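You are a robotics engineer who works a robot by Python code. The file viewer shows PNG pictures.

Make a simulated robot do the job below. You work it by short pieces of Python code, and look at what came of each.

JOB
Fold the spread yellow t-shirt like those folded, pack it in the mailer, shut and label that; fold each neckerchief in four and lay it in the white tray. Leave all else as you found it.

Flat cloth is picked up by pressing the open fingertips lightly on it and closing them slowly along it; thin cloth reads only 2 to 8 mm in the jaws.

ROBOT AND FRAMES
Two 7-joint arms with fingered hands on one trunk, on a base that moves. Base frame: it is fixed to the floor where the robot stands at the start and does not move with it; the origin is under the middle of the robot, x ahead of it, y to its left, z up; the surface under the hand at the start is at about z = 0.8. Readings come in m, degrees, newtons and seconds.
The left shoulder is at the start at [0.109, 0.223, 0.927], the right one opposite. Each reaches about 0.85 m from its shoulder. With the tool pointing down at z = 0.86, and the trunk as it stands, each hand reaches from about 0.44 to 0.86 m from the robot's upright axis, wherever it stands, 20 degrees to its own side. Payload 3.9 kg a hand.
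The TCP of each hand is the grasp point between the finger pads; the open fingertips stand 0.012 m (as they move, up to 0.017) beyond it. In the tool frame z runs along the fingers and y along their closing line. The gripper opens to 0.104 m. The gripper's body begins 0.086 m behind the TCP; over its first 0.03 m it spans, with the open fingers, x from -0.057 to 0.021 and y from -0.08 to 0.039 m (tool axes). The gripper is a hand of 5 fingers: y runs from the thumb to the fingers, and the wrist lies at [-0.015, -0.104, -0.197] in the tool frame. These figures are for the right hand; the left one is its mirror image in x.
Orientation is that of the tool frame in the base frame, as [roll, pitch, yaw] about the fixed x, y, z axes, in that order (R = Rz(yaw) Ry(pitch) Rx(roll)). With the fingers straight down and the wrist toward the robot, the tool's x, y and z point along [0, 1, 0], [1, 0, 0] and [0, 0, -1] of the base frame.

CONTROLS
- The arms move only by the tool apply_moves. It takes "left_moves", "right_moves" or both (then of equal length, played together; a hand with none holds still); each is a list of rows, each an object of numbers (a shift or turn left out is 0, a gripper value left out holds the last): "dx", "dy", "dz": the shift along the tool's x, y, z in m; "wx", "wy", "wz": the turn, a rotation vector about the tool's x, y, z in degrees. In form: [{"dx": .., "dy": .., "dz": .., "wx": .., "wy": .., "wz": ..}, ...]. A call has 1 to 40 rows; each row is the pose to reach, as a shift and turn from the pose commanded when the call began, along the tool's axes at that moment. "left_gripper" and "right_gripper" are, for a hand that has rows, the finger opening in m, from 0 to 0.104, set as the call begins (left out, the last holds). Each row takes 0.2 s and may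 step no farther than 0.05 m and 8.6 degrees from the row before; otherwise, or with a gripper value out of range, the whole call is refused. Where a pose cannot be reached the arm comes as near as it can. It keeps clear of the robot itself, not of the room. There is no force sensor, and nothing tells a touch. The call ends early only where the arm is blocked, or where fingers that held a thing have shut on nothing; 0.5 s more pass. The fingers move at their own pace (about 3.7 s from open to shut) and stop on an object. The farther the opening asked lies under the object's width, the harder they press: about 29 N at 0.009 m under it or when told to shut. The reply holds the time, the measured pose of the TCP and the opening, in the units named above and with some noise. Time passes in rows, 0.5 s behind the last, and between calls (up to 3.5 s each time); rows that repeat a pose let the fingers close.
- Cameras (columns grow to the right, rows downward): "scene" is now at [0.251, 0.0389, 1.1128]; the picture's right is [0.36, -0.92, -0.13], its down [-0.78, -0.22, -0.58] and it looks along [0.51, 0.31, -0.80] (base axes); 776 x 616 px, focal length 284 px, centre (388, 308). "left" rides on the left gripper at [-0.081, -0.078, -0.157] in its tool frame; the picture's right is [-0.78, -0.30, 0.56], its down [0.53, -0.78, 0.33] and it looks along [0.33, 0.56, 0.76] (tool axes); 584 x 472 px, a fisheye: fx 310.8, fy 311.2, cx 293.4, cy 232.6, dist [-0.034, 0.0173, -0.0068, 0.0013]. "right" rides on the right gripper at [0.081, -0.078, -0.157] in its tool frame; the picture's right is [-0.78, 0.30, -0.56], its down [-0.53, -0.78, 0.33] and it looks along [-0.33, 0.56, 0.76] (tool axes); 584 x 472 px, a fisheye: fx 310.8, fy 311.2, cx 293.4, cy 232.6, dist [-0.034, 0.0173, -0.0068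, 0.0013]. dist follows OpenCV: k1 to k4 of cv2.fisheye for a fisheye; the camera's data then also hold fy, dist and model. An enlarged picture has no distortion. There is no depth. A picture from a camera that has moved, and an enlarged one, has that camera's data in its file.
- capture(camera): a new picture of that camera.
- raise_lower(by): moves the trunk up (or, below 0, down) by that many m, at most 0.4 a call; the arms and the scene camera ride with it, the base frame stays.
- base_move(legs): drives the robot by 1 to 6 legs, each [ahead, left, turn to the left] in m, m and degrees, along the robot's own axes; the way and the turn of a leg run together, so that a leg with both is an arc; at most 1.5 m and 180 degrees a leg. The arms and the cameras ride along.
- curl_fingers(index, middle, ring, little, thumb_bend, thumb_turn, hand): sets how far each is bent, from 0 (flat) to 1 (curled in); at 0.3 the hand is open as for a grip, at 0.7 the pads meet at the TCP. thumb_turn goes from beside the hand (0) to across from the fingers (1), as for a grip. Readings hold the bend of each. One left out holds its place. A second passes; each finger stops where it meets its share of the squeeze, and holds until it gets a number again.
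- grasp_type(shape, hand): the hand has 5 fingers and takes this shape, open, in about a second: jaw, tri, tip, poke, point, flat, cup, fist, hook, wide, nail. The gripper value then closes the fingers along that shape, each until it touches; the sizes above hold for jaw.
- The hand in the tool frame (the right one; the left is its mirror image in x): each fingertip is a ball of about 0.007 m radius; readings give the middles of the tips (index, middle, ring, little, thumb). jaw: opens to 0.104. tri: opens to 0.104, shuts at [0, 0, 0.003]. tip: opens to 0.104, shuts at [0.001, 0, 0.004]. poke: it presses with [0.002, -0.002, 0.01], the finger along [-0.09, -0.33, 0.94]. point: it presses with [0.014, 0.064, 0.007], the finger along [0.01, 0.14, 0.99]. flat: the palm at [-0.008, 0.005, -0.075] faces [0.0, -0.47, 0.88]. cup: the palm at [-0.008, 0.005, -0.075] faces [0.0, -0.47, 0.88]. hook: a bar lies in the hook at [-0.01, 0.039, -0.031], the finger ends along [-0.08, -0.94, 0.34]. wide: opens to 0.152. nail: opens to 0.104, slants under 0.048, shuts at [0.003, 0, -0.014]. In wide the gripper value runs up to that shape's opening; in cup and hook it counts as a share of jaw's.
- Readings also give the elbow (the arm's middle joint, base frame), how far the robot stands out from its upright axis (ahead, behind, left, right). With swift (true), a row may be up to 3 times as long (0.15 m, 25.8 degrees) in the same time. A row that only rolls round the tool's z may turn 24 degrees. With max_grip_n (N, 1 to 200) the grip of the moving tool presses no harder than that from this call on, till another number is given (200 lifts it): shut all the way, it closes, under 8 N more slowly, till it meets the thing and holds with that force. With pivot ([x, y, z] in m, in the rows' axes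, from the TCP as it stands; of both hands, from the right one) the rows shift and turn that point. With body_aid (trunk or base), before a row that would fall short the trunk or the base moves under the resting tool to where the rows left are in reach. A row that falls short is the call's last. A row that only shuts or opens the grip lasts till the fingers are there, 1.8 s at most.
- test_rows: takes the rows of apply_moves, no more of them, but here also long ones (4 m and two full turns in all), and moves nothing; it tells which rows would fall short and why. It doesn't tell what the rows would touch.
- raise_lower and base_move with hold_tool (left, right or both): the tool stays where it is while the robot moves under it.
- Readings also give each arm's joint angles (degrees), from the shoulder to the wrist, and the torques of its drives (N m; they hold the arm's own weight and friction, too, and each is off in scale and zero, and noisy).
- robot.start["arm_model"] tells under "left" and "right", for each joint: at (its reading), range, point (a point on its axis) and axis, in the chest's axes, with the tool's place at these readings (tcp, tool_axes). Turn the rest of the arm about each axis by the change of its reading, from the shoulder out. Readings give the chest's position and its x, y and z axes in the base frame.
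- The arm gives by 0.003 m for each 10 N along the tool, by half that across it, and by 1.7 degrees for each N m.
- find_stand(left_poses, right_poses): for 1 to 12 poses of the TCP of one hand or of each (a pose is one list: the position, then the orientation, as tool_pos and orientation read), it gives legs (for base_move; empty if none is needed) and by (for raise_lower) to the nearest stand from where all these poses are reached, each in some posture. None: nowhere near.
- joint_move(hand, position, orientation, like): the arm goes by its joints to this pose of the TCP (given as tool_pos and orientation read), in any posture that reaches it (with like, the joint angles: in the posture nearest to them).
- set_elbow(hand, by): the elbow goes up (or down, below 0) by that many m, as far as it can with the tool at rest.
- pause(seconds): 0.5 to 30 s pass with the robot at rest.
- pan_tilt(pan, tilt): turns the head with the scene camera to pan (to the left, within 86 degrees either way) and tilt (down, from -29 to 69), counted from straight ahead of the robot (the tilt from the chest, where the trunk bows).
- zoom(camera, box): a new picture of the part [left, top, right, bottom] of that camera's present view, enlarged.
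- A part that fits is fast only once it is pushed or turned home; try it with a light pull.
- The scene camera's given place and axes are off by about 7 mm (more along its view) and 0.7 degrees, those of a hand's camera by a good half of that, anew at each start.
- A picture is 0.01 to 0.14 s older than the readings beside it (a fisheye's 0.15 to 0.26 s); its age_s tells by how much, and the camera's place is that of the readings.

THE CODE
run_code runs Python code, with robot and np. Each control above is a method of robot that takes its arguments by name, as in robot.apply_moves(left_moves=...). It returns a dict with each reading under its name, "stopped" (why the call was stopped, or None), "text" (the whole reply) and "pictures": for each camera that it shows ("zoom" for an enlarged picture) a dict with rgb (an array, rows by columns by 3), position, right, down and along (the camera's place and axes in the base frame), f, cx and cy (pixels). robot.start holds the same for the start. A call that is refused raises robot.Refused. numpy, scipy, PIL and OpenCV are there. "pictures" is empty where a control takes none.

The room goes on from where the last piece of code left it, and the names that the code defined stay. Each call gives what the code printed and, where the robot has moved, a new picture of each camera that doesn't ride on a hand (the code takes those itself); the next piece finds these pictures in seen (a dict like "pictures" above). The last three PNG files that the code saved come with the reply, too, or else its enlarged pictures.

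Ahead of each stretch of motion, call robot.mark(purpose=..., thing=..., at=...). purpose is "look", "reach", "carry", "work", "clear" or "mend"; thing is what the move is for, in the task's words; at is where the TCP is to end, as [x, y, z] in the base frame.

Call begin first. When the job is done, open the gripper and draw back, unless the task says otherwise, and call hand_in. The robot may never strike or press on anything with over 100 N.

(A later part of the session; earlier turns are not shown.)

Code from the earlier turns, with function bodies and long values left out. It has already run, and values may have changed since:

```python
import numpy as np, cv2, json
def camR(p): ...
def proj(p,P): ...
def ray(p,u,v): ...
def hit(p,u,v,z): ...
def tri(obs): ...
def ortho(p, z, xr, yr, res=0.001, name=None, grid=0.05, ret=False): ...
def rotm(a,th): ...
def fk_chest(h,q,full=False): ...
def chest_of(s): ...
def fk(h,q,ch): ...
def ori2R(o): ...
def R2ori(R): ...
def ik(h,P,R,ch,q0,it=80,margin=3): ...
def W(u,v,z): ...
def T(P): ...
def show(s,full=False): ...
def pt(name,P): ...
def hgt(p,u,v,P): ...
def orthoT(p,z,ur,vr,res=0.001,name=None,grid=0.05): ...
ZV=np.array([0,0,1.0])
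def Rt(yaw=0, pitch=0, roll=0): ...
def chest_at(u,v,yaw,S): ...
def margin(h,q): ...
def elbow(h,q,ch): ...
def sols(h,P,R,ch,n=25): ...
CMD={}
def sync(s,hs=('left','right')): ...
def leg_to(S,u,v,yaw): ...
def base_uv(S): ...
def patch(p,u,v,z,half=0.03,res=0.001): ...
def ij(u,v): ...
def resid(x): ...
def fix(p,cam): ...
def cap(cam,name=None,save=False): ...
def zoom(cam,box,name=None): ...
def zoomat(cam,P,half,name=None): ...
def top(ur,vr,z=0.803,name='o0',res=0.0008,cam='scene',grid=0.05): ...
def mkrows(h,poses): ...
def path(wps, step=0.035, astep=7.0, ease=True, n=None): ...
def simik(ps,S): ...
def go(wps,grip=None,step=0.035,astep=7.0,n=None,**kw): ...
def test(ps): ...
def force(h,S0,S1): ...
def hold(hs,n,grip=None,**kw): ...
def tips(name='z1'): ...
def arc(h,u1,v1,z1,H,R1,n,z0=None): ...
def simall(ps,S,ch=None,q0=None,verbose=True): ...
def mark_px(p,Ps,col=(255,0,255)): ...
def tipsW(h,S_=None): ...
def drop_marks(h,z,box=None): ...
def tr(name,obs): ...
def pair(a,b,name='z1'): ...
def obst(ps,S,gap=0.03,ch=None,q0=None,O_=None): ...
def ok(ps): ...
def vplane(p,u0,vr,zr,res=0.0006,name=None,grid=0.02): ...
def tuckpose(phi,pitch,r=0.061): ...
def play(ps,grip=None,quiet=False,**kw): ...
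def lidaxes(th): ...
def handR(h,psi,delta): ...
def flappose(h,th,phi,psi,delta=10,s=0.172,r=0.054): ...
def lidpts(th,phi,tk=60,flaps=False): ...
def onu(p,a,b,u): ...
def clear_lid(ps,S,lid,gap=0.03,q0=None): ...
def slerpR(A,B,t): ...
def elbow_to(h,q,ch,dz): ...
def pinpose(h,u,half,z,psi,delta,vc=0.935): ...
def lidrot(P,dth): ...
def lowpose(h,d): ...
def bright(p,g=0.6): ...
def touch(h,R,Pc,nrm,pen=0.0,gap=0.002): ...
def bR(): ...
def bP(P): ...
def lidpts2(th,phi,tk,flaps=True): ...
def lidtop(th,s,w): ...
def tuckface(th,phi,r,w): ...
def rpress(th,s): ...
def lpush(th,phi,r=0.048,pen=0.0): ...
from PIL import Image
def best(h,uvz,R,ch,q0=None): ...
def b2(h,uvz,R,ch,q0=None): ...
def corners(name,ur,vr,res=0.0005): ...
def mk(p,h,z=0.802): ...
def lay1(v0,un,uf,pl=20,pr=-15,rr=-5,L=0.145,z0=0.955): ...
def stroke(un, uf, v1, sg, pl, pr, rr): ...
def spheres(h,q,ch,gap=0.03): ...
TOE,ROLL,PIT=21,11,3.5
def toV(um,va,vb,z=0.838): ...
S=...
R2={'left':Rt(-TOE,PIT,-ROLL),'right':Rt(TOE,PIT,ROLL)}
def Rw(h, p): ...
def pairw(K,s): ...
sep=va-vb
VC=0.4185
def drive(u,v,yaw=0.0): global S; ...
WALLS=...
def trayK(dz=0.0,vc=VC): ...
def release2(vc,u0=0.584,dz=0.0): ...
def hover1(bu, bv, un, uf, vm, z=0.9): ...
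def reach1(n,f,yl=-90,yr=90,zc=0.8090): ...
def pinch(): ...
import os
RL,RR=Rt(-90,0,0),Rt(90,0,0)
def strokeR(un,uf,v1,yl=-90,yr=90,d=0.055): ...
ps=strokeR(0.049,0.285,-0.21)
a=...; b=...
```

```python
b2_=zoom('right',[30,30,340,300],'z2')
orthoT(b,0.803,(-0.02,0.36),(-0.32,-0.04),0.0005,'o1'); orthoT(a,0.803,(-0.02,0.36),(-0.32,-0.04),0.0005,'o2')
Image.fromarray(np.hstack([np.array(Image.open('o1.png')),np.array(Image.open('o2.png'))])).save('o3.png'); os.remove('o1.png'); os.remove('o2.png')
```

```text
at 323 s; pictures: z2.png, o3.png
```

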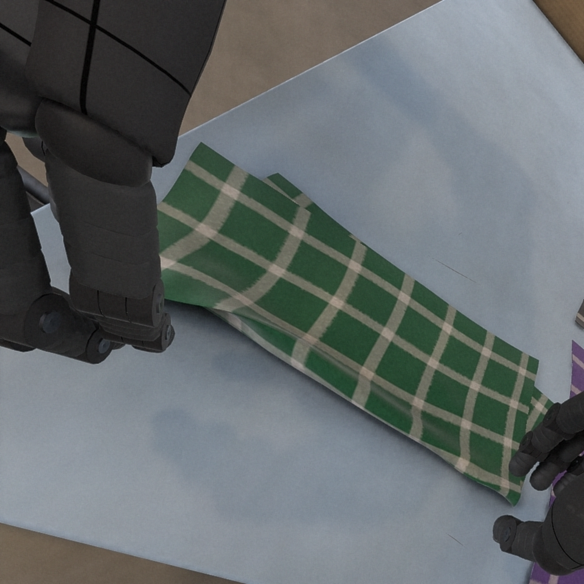

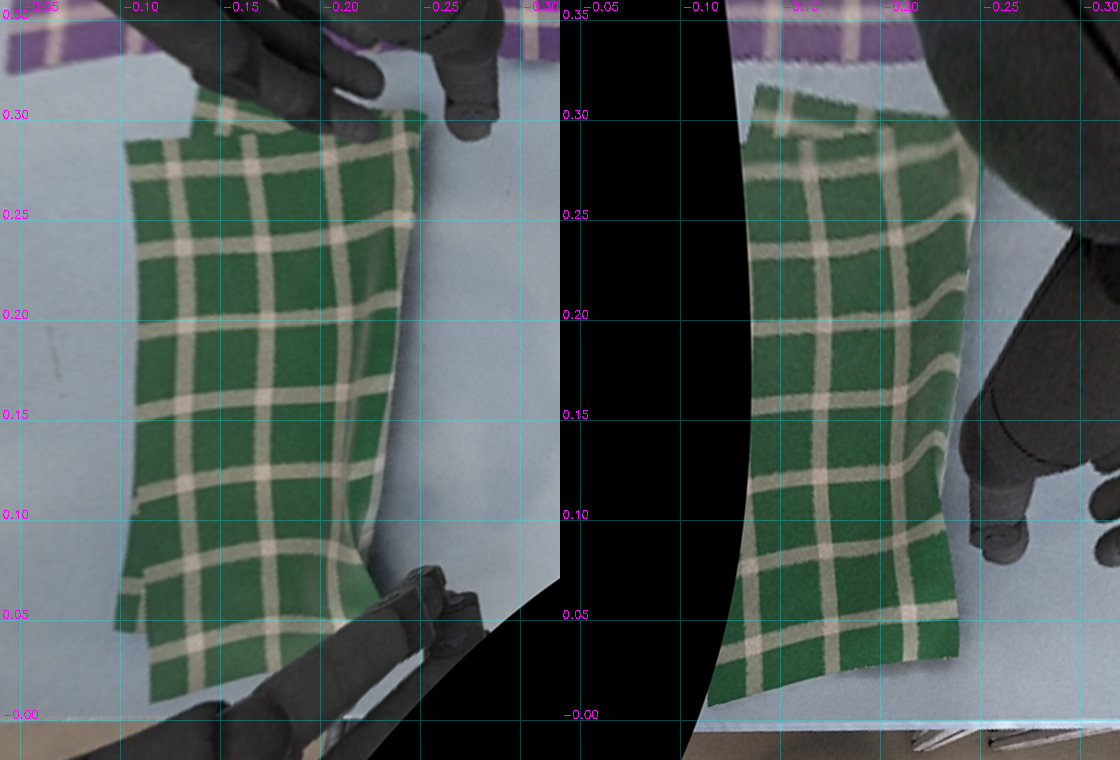

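```python
def thumb_at(h,uvz,R):
    return (W(*uvz)-R@np.array(S[h+'_fingertips'][4]),R)
RLt,RRt=Rt(-90,14,0),Rt(90,12,0)
tl,tr_=(0.051,-0.102),(0.279,-0.113)
ps=path({'left':[(W(0.055,-0.18,0.865),Rt(-88,8,0)),thumb_at('left',(*tl,0.825),RLt)],'right':[(W(0.275,-0.17,0.865),Rt(88,7,0)),thumb_at('right',(*tr_,0.825),RRt)]},step=0.035)
simall(ps,S)
robot.mark(purpose='mend',thing='green neckerchief',at=ps['left'][-1][0].tolist())
if ok(ps): play(ps)
print(np.round(T(tipsW('left')),4),np.round(T(tipsW('right')),4))
pl=zoom('left',[200,170,420,410]); pr=zoom('right',[164,170,384,410])
Image.fromarray(np.hstack([mk(pl,'left'),mk(pr,'right')])).save('z1.png')
top((-0.02,0.34),(-0.36,0.0),z=0.803,name='o0',res=0.0005)
```

```text
n 7 margin {'left': 30, 'right': 37} err {'left': np.float64(0.0), 'right': np.float64(0.0003)} dist (np.float64(0.086), 0, (np.int64(11), np.int64(15))) {'left': [62.0, 34.0, -60.0, 114.0, 84.0, -60.0, -23.0], 'right': [84.0, 14.0, -72.0, 47.0, 114.0, -68.0, -67.0]}
left uvz [ 0.0511 -0.121   0.8333] err mm [0.3 0.7 0.2] gap 0.0264 q [ 62.  33. -60. 115.  83. -61. -22.]
right uvz [ 0.279  -0.093   0.8332] err mm [0.2 1.5 0.9] gap 0.0229 q [ 84.  14. -71.  48. 113. -68. -66.]
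[[ 0.045  -0.1409  0.834 ]
 [ 0.0623 -0.1399  0.8354]
 [ 0.0779 -0.1405  0.8368]
 [ 0.0944 -0.1391  0.8506]
 [ 0.0513 -0.1013  0.8252]] [[ 0.2734 -0.0732  0.8329]
 [ 0.2906 -0.074   0.8331]
 [ 0.3064 -0.0736  0.8374]
 [ 0.3225 -0.0761  0.8492]
 [ 0.2792 -0.1115  0.8259]]
at 325 s; pictures: scene, z1.png, o0.png
```

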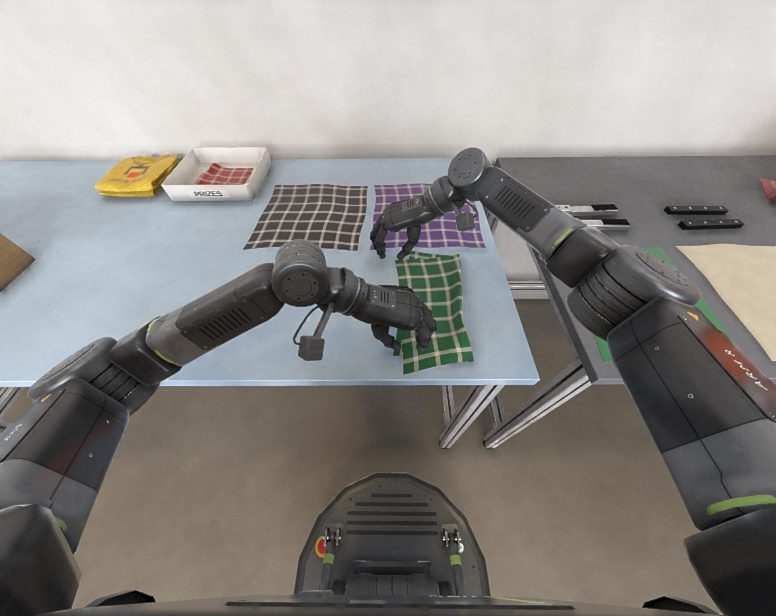

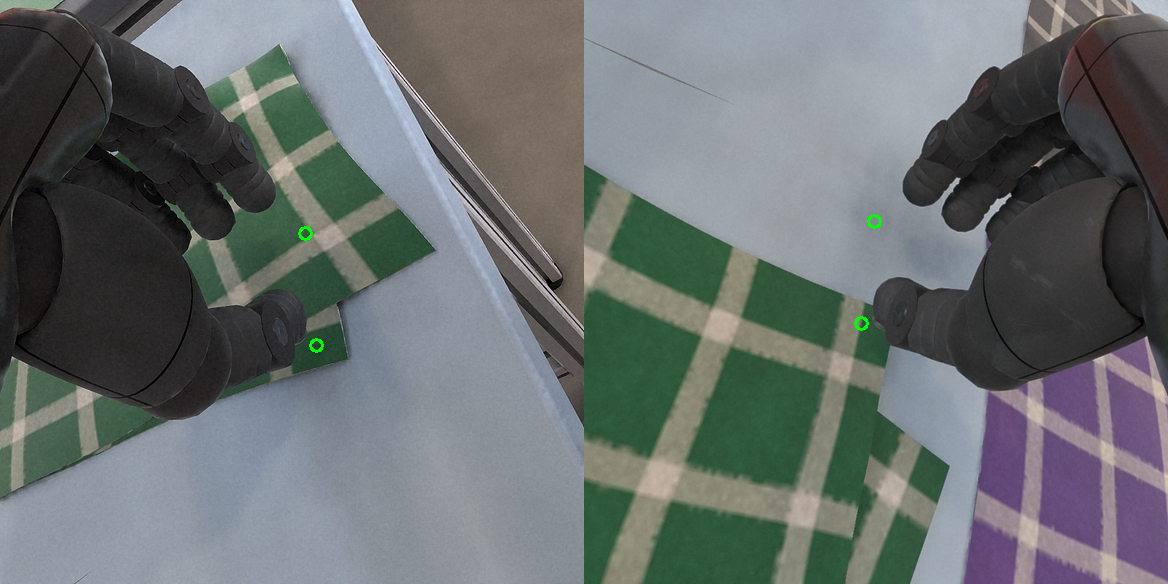

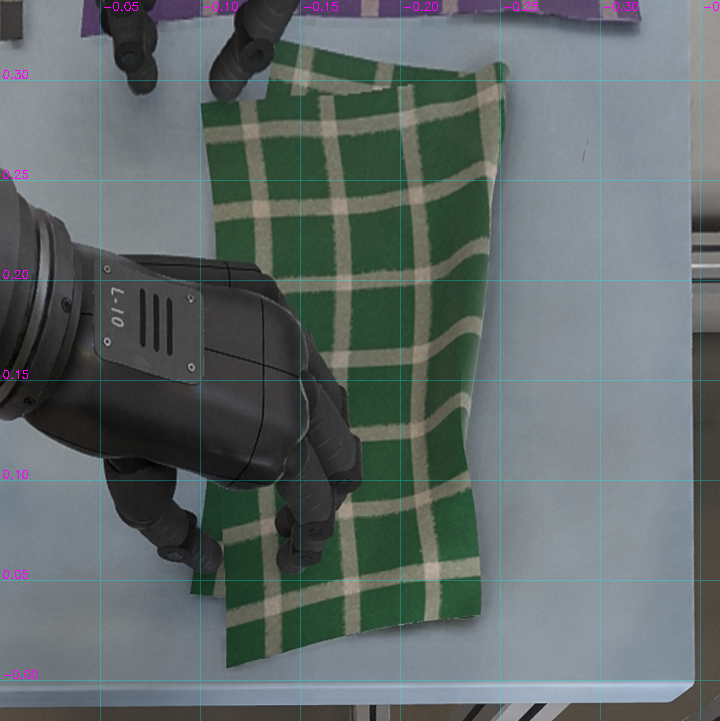

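```python
S0=S
tl,tr_=(0.052,-0.1025),(0.278,-0.1145)
L=[thumb_at('left',x,RLt) for x in [(*tl,0.813),(*tl,0.8065),(tl[0]-0.003,tl[1],0.8065),(tl[0]-0.008,tl[1],0.8065),(tl[0]-0.013,tl[1],0.8065),(tl[0]-0.016,tl[1],0.8065)]]
R=[thumb_at('right',x,RRt) for x in [(*tr_,0.812),(*tr_,0.8055),(tr_[0]+0.004,tr_[1],0.8055),(tr_[0]+0.010,tr_[1]-0.001,0.8055),(tr_[0]+0.016,tr_[1]-0.002,0.8055),(tr_[0]+0.020,tr_[1]-0.002,0.8055)]]
play({'left':L,'right':R}); print(force('left',S0,S),force('right',S0,S),T(tipsW('left'))[4],T(tipsW('right'))[4])
top((-0.02,0.34),(-0.36,0.0),z=0.803,name='o0',res=0.0005)
pl=zoom('left',[200,170,420,410]); pr=zoom('right',[164,170,384,410]); pair(pl,pr,'z1')
```

```text
left uvz [ 0.0368 -0.1218  0.8167] err mm [1.  0.3 2.1] gap 0.0248 q [ 59.  34. -61. 117.  80. -59. -22.]
right uvz [ 0.2972 -0.0959  0.8161] err mm [-0.6  2.   3.3] gap 0.0254 q [ 84.   9. -69.  36. 113. -71. -74.]
[ 3.  -1.9  3.7] [-0.7 -0.3  4.3] [ 0.03760748 -0.1049921   0.80963583] [ 0.29719154 -0.11329212  0.81067398]
at 327 s; pictures: scene, o0.png, z1.png
```

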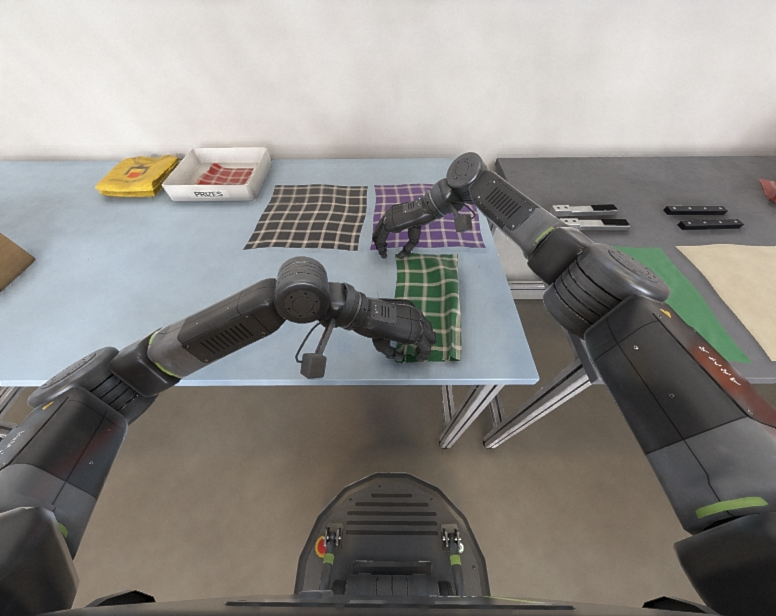

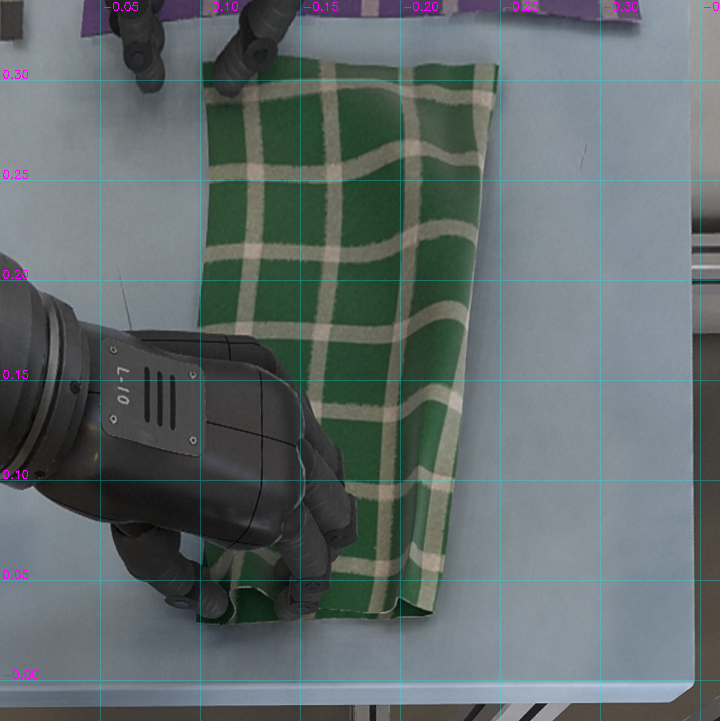

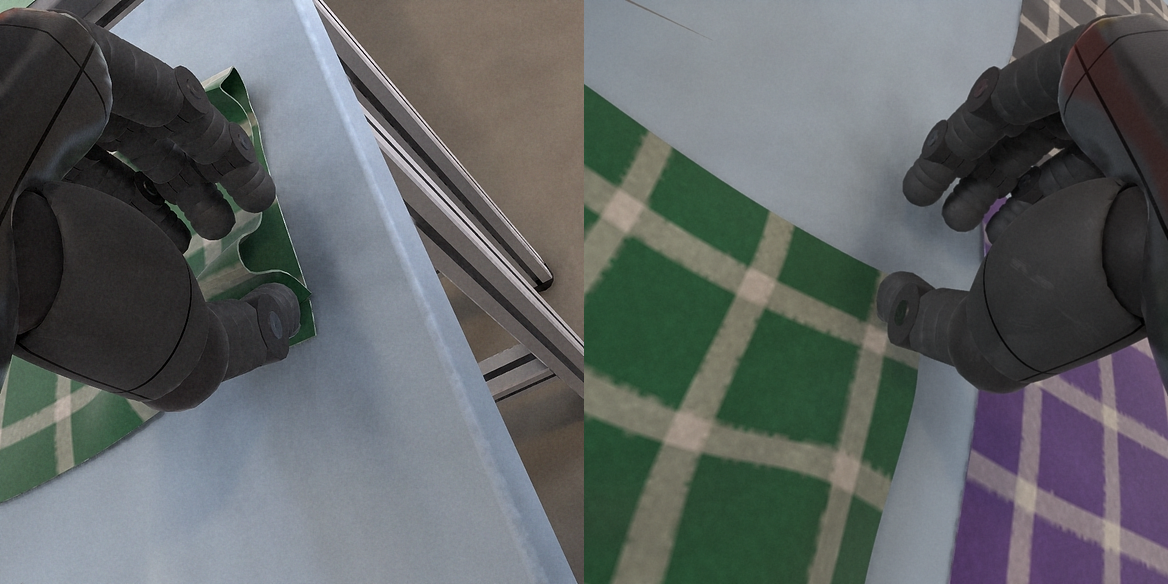

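```python
l0,r0=T(CMD['left'][0]),T(CMD['right'][0])
ps=path({'left':[(W(l0[0],l0[1]+0.012,0.835),RLt),(W(0.09,-0.07,0.875),Rt(-55,6,-5))],'right':[(W(r0[0],r0[1],0.835),RRt),(W(0.24,-0.235,0.875),Rt(55,6,5))]},step=0.035)
simall(ps,S)
robot.mark(purpose='reach',thing='green neckerchief',at=W(0.165,-0.165,0.81).tolist())
if ok(ps): play(ps,{'left':0.034,'right':0.034})
top((-0.02,0.34),(-0.36,0.0),z=0.803,name='o0',res=0.0005)
a=cap('left'); b=cap('right'); pair(a,b,'z1')
```

```text
n 7 margin {'left': 20, 'right': 32} err {'left': np.float64(0.0002), 'right': np.float64(0.0002)} dist (np.float64(0.127), 2, (np.int64(11), np.int64(15))) {'left': [68.0, 38.0, -57.0, 121.0, 66.0, -70.0, 20.0], 'right': [88.0, 45.0, -77.0, 86.0, 99.0, -55.0, -18.0]}
left uvz [ 0.0905 -0.0701  0.8749] err mm [ 0.5 -0.1 -0.1] gap 0.0363 q [ 68.  38. -58. 122.  66. -70.  21.]
right uvz [ 0.2399 -0.2346  0.8757] err mm [-0.1  0.4  0.7] gap 0.0357 q [ 90.  45. -80.  87. 101. -54. -18.]
at 329 s; pictures: scene, o0.png, z1.png
```

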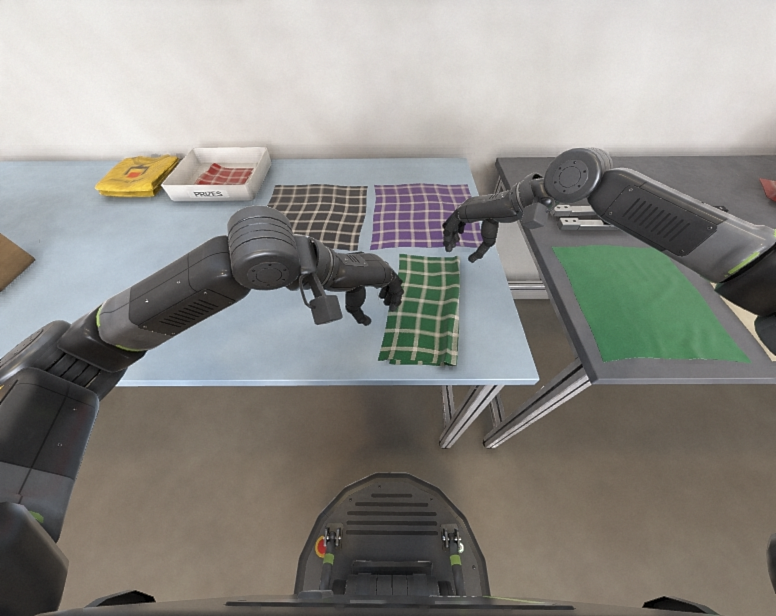

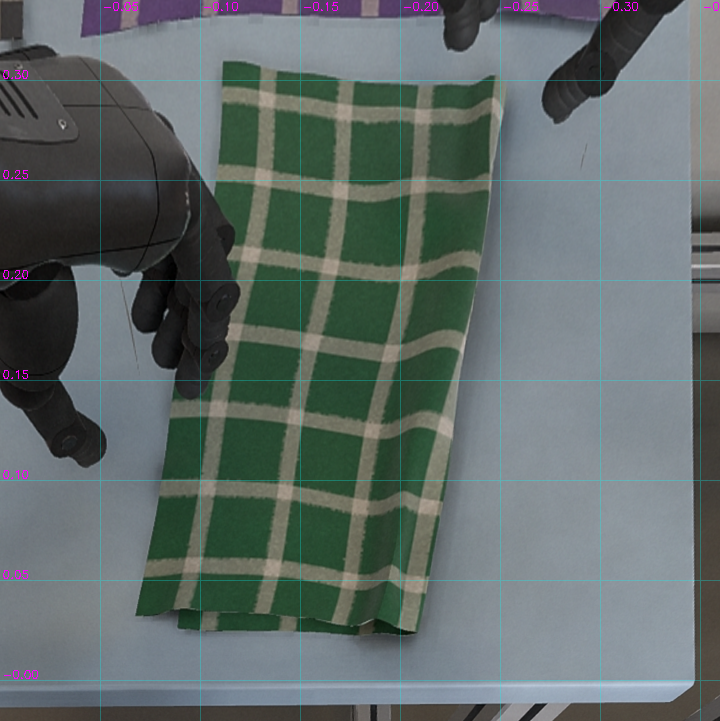

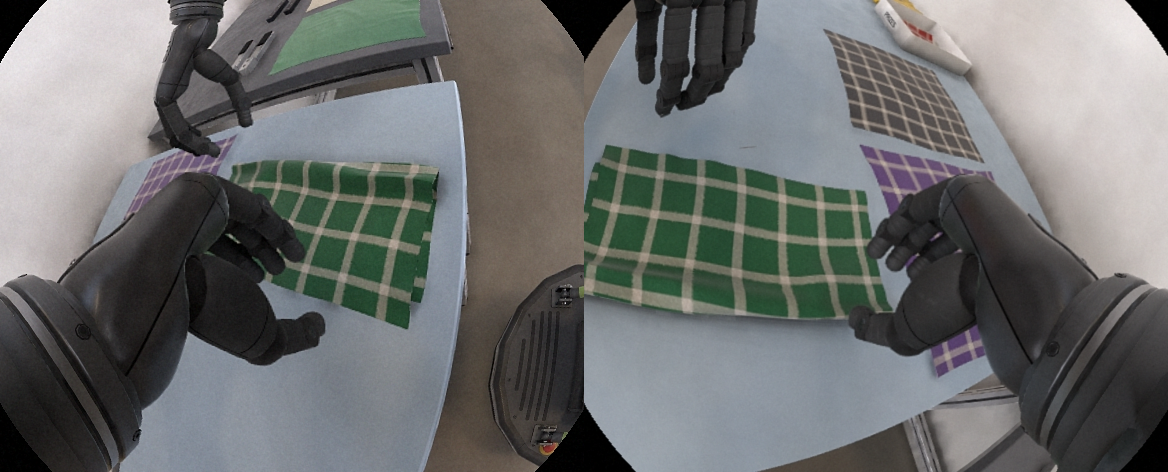

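```python
def setV(toe):
    global R2
    R2={'left':Rt(-toe,PIT,-ROLL),'right':Rt(toe,PIT,ROLL)}
def reach2(Lp,Rp,toe,zc=0.8105):
    global sep
    Lp,Rp=np.array(Lp),np.array(Rp); d=Lp-Rp; sep=np.linalg.norm(d); ang=np.degrees(np.arctan2(-d[0],d[1])); e=d/sep; setV(toe)
    Z=rotm(ZV,np.radians(ang)); print('sep',round(sep,4),'angle',round(ang,1))
    return path({'left':[(W(*(Lp+0.012*e),0.85),rotm(ZV,np.radians(-8))@Z@R2['left']),(W(*Lp,0.828),Z@R2['left']),(W(*Lp,zc),Z@R2['left'])],
                 'right':[(W(*(Rp-0.012*e),0.85),rotm(ZV,np.radians(8))@Z@R2['right']),(W(*Rp,0.828),Z@R2['right']),(W(*Rp,zc),Z@R2['right'])]},step=0.022,astep=6)
ps=reach2((0.165,-0.126),(0.154,-0.212),18.5); simall(ps,S); print([round(T(p[0])[2],3) for p in ps['left']])
if ok(ps):
    S0=S; play(ps)
    hold(['left','right'],1,{'left':0.0,'right':0.0},max_grip_n=6)
    print(S['left_fingertips'],S['right_fingertips'])
    zoom('scene',[355,230,495,380],'z2')
    a=zoom('left',[220,110,480,420]); b=zoom('right',[104,110,364,420]); pair(a,b,'z1')
```

```text
sep 0.0867 angle -7.3
n 10 margin {'left': 25, 'right': 24} err {'left': np.float64(0.0003), 'right': np.float64(0.0002)} dist (np.float64(-0.007), 8, (np.int64(15), np.int64(15))) {'left': [64.0, 23.0, -63.0, 106.0, 41.0, -72.0, 48.0], 'right': [84.0, 51.0, -89.0, 120.0, 44.0, -59.0, 72.0]}
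[np.float64(0.875), np.float64(0.873), np.float64(0.871), np.float64(0.867), np.float64(0.863), np.float64(0.857), np.float64(0.851), np.float64(0.838), np.float64(0.82), np.float64(0.81)]
left uvz [ 0.164  -0.127   0.8135] err mm [-1. -1.  3.] gap 0.0357 q [ 64.  23. -63. 106.  41. -73.  48.]
right uvz [ 0.1532 -0.211   0.8141] err mm [-0.8  1.   3.6] gap 0.0357 q [ 82.  51. -86. 120.  44. -59.  71.]
left uvz [ 0.1647 -0.1282  0.8135] err mm [-0.3 -2.2  3. ] gap 0.0115 q [ 64.  23. -63. 106.  40. -73.  48.]
right uvz [ 0.1539 -0.2097  0.8145] err mm [-0.1  2.3  4. ] gap 0.0 q [ 82.  51. -86. 120.  44. -59.  71.]
[[-0.0048, 0.0089, 0.0042], [0.0107, 0.012, 0.0039], [0.0282, 0.0065, -0.0012], [0.0433, 0.0085, -0.0125], [-0.0022, -0.0065, 0.0001]] [[0.0066, 0.0053, 0.0053], [-0.0111, 0.0093, 0.0037], [-0.0277, -0.0008, 0.0004], [-0.0427, 0.0014, -0.0122], [-0.0014, -0.0083, 0.0038]]
at 334 s; pictures: scene, z2.png, z1.png
```

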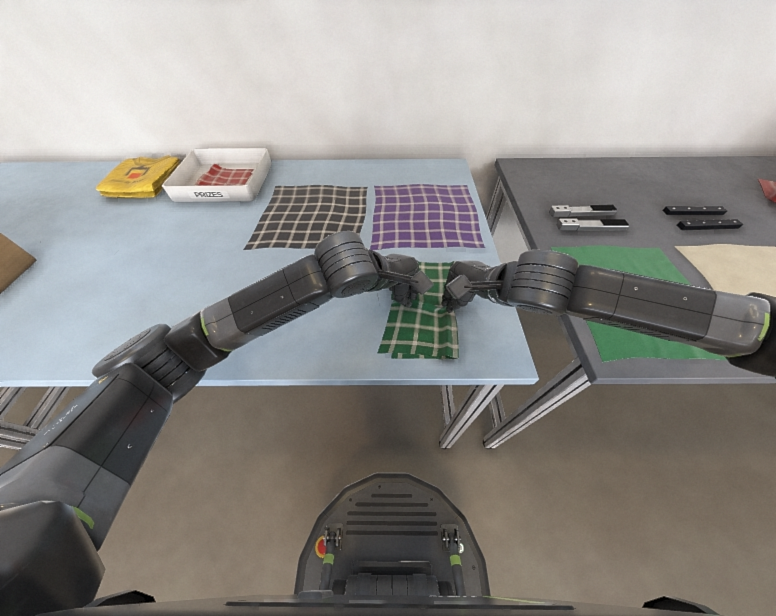

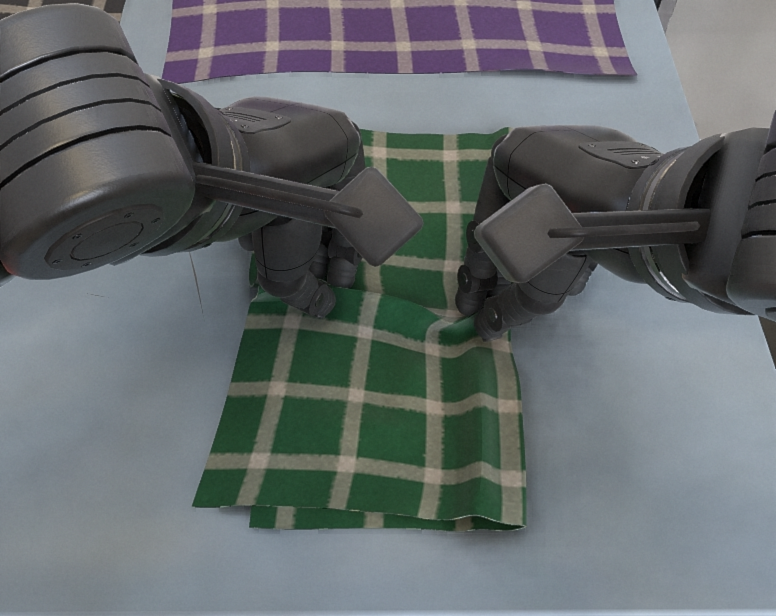

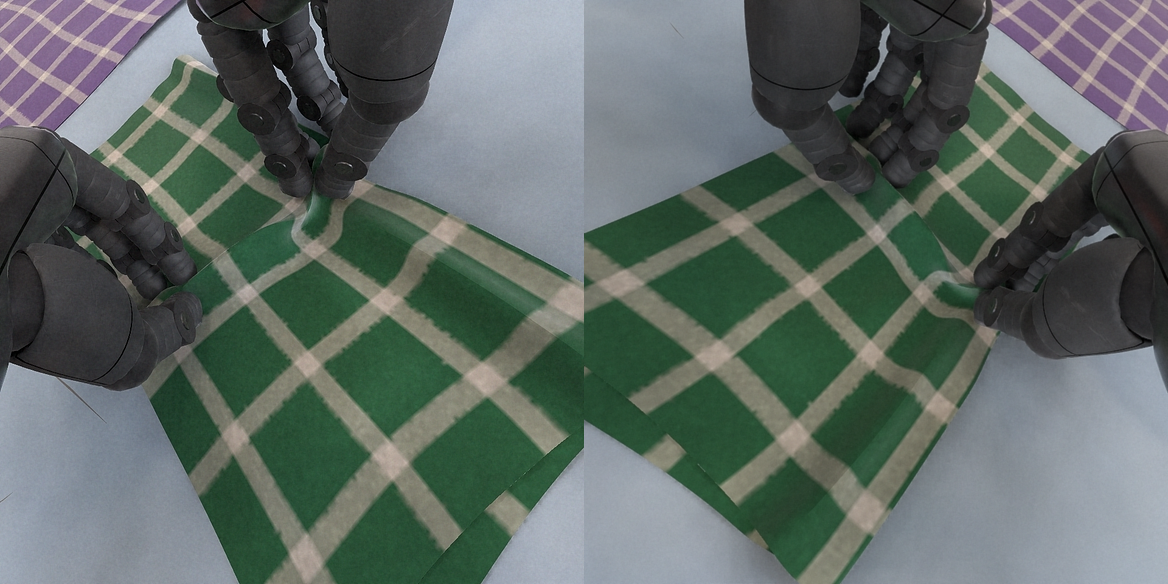

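```python
hold(['left','right'],1,{'left':0.0,'right':0.0},max_grip_n=22); print(S['left_fingertips'],S['right_fingertips'])
sep=0.092; setV(17)
w=pairw([(0.162,-0.16,0.945,2),(0.23,-0.10,1.008,10)],sep)
for h in w:
    P,R=CMD[h]; w[h]=[(P+np.array([0,0,0.06]),R)]+w[h]
ps=path(w,step=0.03); simall(ps,S)
robot.mark(purpose='work',thing='green neckerchief',at=W(0.23,-0.10,1.008).tolist())
if ok(ps): play(ps)
a=cap('left'); b=cap('right'); pair(a,b,'z1')
sc=zoom('scene',[320,130,470,300],'z2')
```

```text
left uvz [ 0.1646 -0.1281  0.8134] err mm [-0.4 -2.1  2.9] gap 0.0074 q [ 64.  23. -63. 106.  40. -73.  48.]
right uvz [ 0.1536 -0.2095  0.8145] err mm [-0.4  2.5  4. ] gap 0.0 q [ 82.  51. -86. 120.  44. -59.  71.]
[[-0.0072, 0.009, 0.0025], [0.0105, 0.0085, 0.0024], [0.0282, 0.0065, -0.0012], [0.0429, 0.0077, -0.0121], [-0.0032, -0.004, 0.0]] [[0.0066, 0.0067, 0.0056], [-0.012, 0.0084, 0.0038], [-0.0282, -0.001, 0.0006], [-0.0427, 0.0014, -0.0122], [0.0006, -0.0076, 0.0037]]
n 10 margin {'left': 24, 'right': 23} err {'left': np.float64(0.0), 'right': np.float64(0.0003)} dist (np.float64(-0.008), 3, (np.int64(15), np.int64(15))) {'left': [82.0, 27.0, -50.0, 104.0, 49.0, -84.0, 46.0], 'right': [103.0, 36.0, -78.0, 105.0, 62.0, -67.0, 57.0]}
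left uvz [ 0.2291 -0.0546  1.0087] err mm [-0.9 -0.6  0.7] gap 0.0 q [ 83.  27. -51. 105.  50. -85.  47.]
right uvz [ 0.2285 -0.1445  1.0101] err mm [-1.5  1.5  2.1] gap 0.0 q [104.  37. -78. 105.  62. -67.  58.]
at 339 s; pictures: scene, z1.png, z2.png
```

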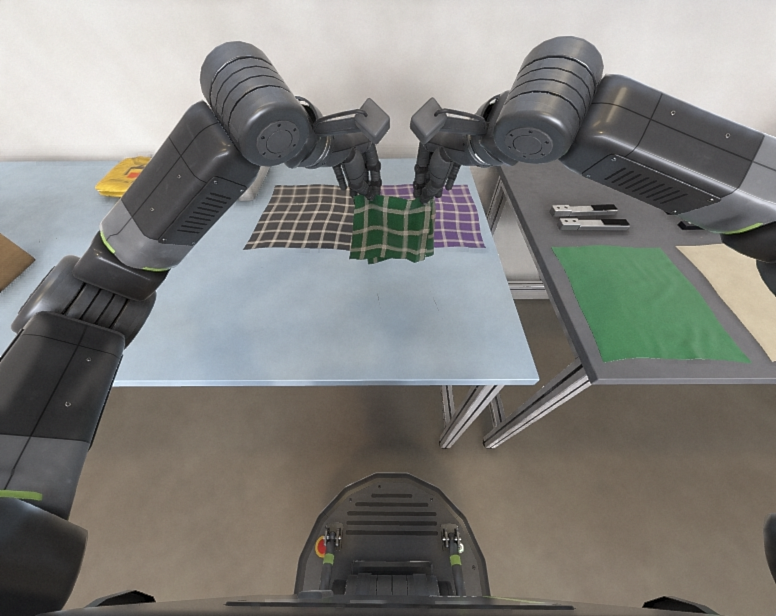

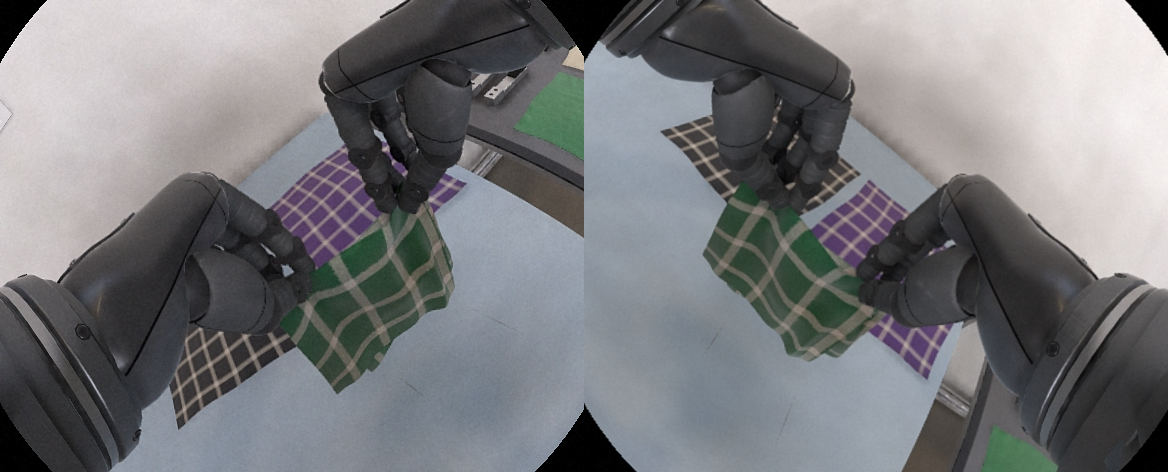

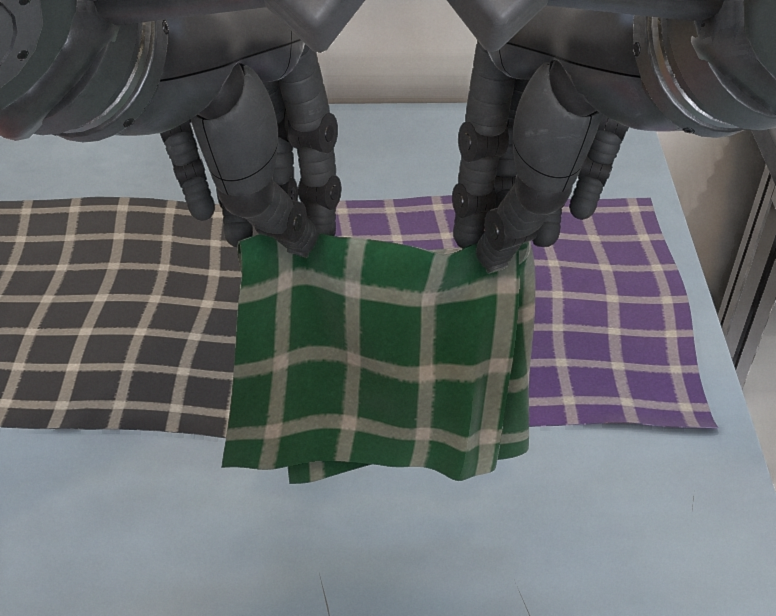

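```python
robot.mark(purpose='carry',thing='green neckerchief',at=W(0.584,VC,0.838).tolist())
drive(-0.137,VC-0.004)
vc=VC-0.004
ps=path(pairw([(0.56,vc,1.015,20),(0.66,vc,1.003,31),(0.705,vc,0.975,37)],sep),step=0.03); simall(ps,S)
if ok(ps): play(ps)
a=cap('left'); b=cap('right'); pair(a,b,'z1')
sc=zoom('scene',[330,140,460,260],'z2')
```

```text
None [-0.133  0.424 -0.6  ] -0.6 342.5
left [0.4366 0.458  1.0083] 0.0
right [0.4355 0.3681 1.009 ] 0.0
n 11 margin {'left': 30, 'right': 32} err {'left': np.float64(0.0001), 'right': np.float64(0.0002)} dist (np.float64(-0.009), 0, (np.int64(15), np.int64(15))) {'left': [86.0, 7.0, -54.0, 39.0, 42.0, -26.0, 12.0], 'right': [95.0, 9.0, -81.0, 37.0, 58.0, -18.0, 22.0]}
left uvz [0.7055 0.4594 0.9757] err mm [ 0.5 -1.1  0.7] gap 0.0 q [ 86.   6. -53.  40.  41. -27.  11.]
right uvz [0.7063 0.3689 0.9763] err mm [1.3 0.4 1.3] gap 0.0 q [ 94.   9. -78.  38.  57. -19.  22.]
at 346 s; pictures: scene, z1.png, z2.png
```

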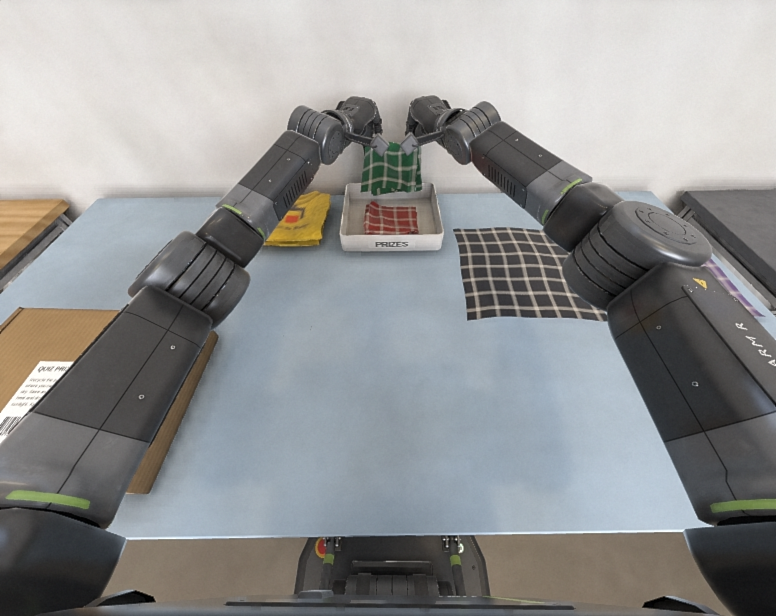

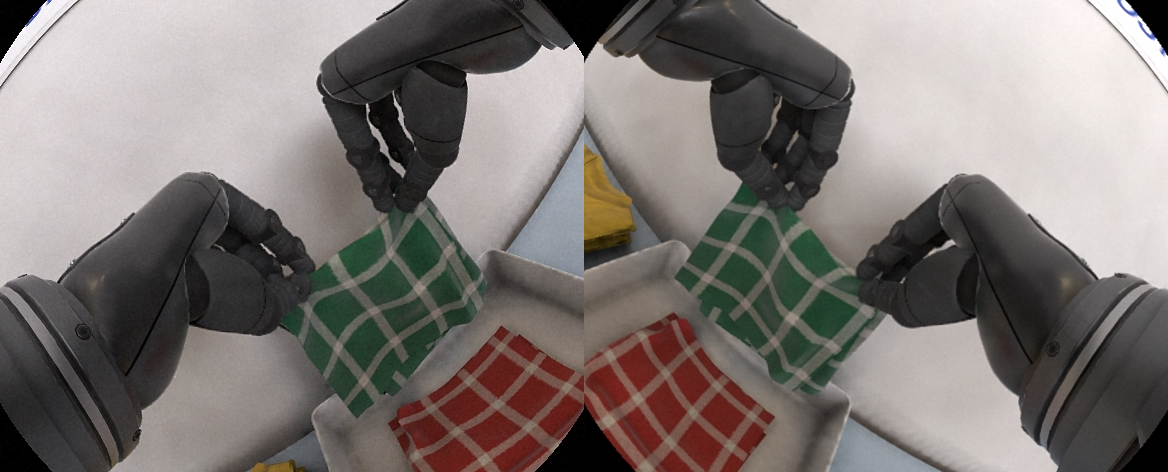

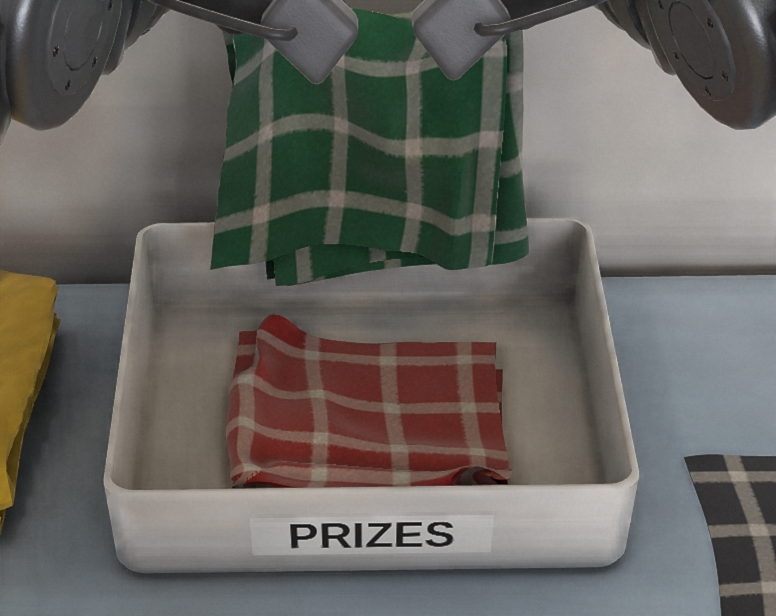

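```python
tr('bl',[(a,357,417),(b,675-584,276),(sc,211,268)]); tr('inner',[(a,392,396),(b,707-584,318),(sc,276,285)]); tr('br',[(a,472,320),(b,790-584,392),(sc,493,266)])
```

```text
bl [0.7069 0.4986 0.8474] [0.0008 0.0012 0.0004]
inner [0.7277 0.4643 0.8204] [0.0041 0.0059 0.0039]
br [0.7185 0.3579 0.8335] [0.0111 0.0042 0.0079]
at 346 s; pictures: none, as the robot has not moved
```

```python
vc=VC-0.006
K=[(0.707,vc,0.957,37),(0.693,vc,0.934,34),(0.659,vc,0.90,27),(0.621,vc,0.868,17),(0.584,vc,0.838,8)]
ps=path(pairw(K,sep),step=0.02); simall(ps,S); obst(ps,S,0.0,O_=WALLS)
if ok(ps): play(ps)
a=cap('left'); b=cap('right'); pair(a,b,'z1')
sc=zoom('scene',[330,160,460,270],'z2')
```

```text
n 11 margin {'left': 29, 'right': 32} err {'left': np.float64(0.0002), 'right': np.float64(0.0002)} dist (np.float64(-0.007), 5, (np.int64(15), np.int64(15))) {'left': [73.0, 15.0, -53.0, 64.0, 45.0, -55.0, 24.0], 'right': [86.0, 20.0, -80.0, 63.0, 61.0, -43.0, 33.0]}
left {'front': (0.018, 10, 5), 'left': (0.026, 10, 3), 'stack': (0.049, 10, 8)}
right {'front': (0.018, 10, 5), 'right': (0.014, 10, 3)}
left uvz [0.5839 0.4576 0.8383] err mm [-0.1 -0.9  0.3] gap 0.0 q [ 74.  15. -55.  64.  45. -55.  25.]
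right uvz [0.5842 0.367  0.8388] err mm [0.2 0.5 0.8] gap 0.0 q [ 87.  21. -81.  63.  62. -43.  33.]
at 349 s; pictures: scene, z1.png, z2.png
```

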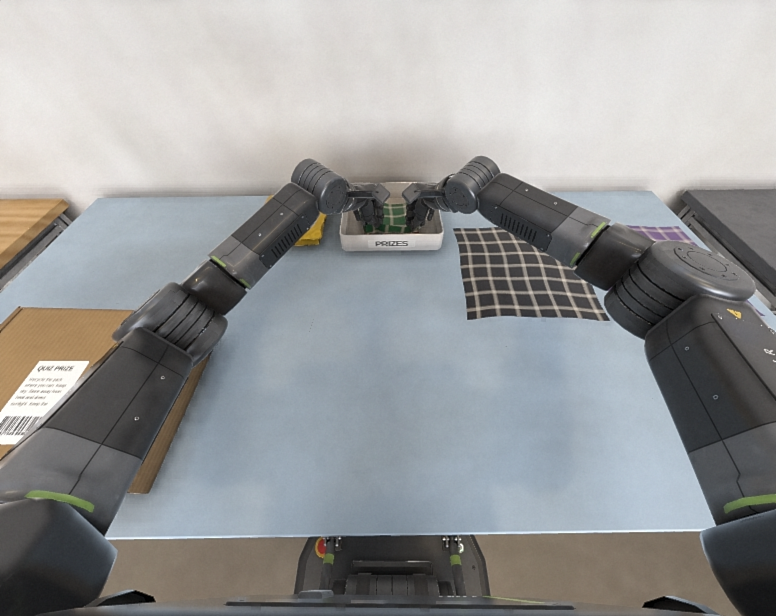

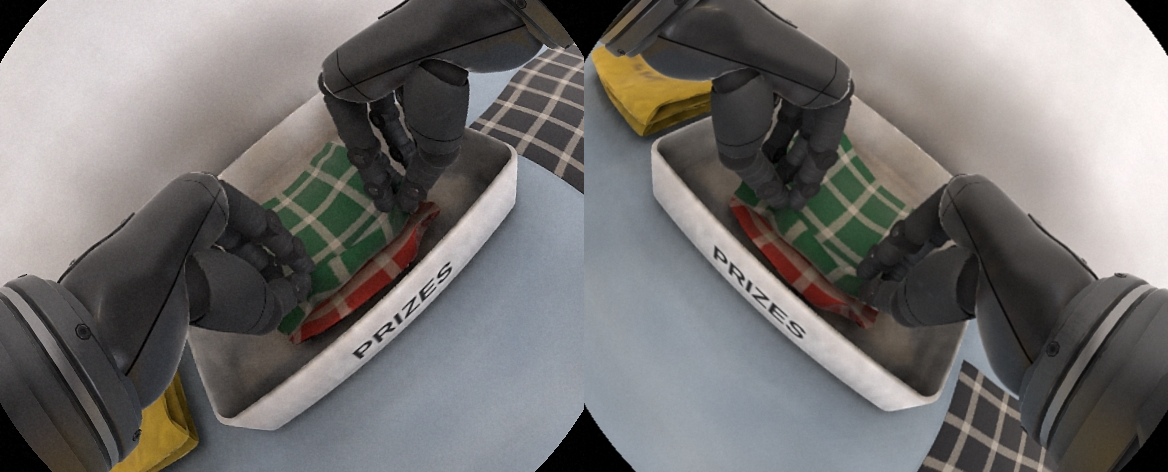

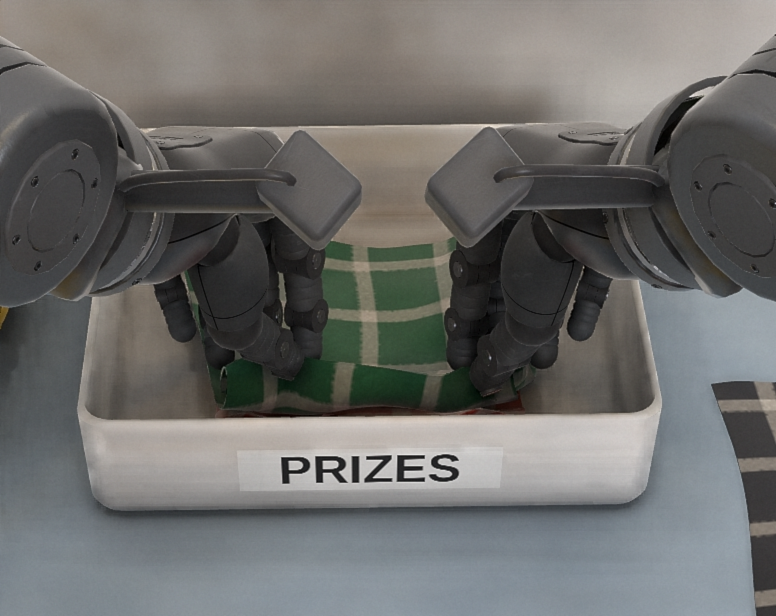

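```python
def release2(vc,K,Lend,Rend):
    ps=path(pairw(K,sep),step=0.012)
    ps={h:[CMD[h]]*3+ps[h] for h in ps}
    old=dict(CMD)
    for h in ps: CMD[h]=ps[h][-1]
    p2=path({'left':[(W(*Lend),Rt(-25,0,-6))],'right':[(W(*Rend),Rt(25,0,6))]},step=0.035)
    CMD.update(old)
    return {h:ps[h]+p2[h] for h in ps}
ps=release2(vc,[(0.576,vc,0.840,2),(0.566,vc,0.849,-4),(0.558,vc,0.885,-2)],(0.50,vc+0.10,0.94),(0.52,vc-0.10,0.94))
simall(ps,S); obst(ps,S,0.016,O_=WALLS)
robot.mark(purpose='clear',thing='green neckerchief',at=W(0.51,vc,0.94).tolist())
if ok(ps): play(ps,{'left':0.016,'right':0.016})
a2=zoom('left',[235,100,425,275]); b2_=zoom('right',[155,105,345,285]); pair(a2,b2_,'z1')
sc=zoom('scene',[335,170,455,265],'z2')
im=orthoT(a2,0.815,(0.52,0.76),(0.29,0.55),0.0004,None); im2=orthoT(b2_,0.815,(0.52,0.76),(0.29,0.55),0.0004,None)
Image.fromarray(np.hstack([im,im2])).save('o1.png')
```

```text
n 14 margin {'left': 34, 'right': 40} err {'left': np.float64(0.0001), 'right': np.float64(0.0002)} dist (np.float64(-0.007), 0, (np.int64(15), np.int64(15))) {'left': [82.0, 26.0, -51.0, 81.0, 61.0, -81.0, 21.0], 'right': [98.0, 29.0, -78.0, 73.0, 79.0, -65.0, 20.0]}
left {'front': (0.006, 6, 4), 'left': (0.029, 4, 3)}
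right {'front': (0.006, 6, 4), 'right': (0.017, 4, 3)}
left uvz [0.5002 0.5125 0.9397] err mm [ 0.2  0.  -0.3] gap 0.0161 q [ 82.  26. -51.  81.  60. -80.  21.]
right uvz [0.5198 0.3122 0.9401] err mm [-0.2 -0.3  0.1] gap 0.017 q [ 97.  30. -77.  74.  79. -65.  21.]
at 353 s; pictures: scene, z1.png, z2.png, o1.png
```

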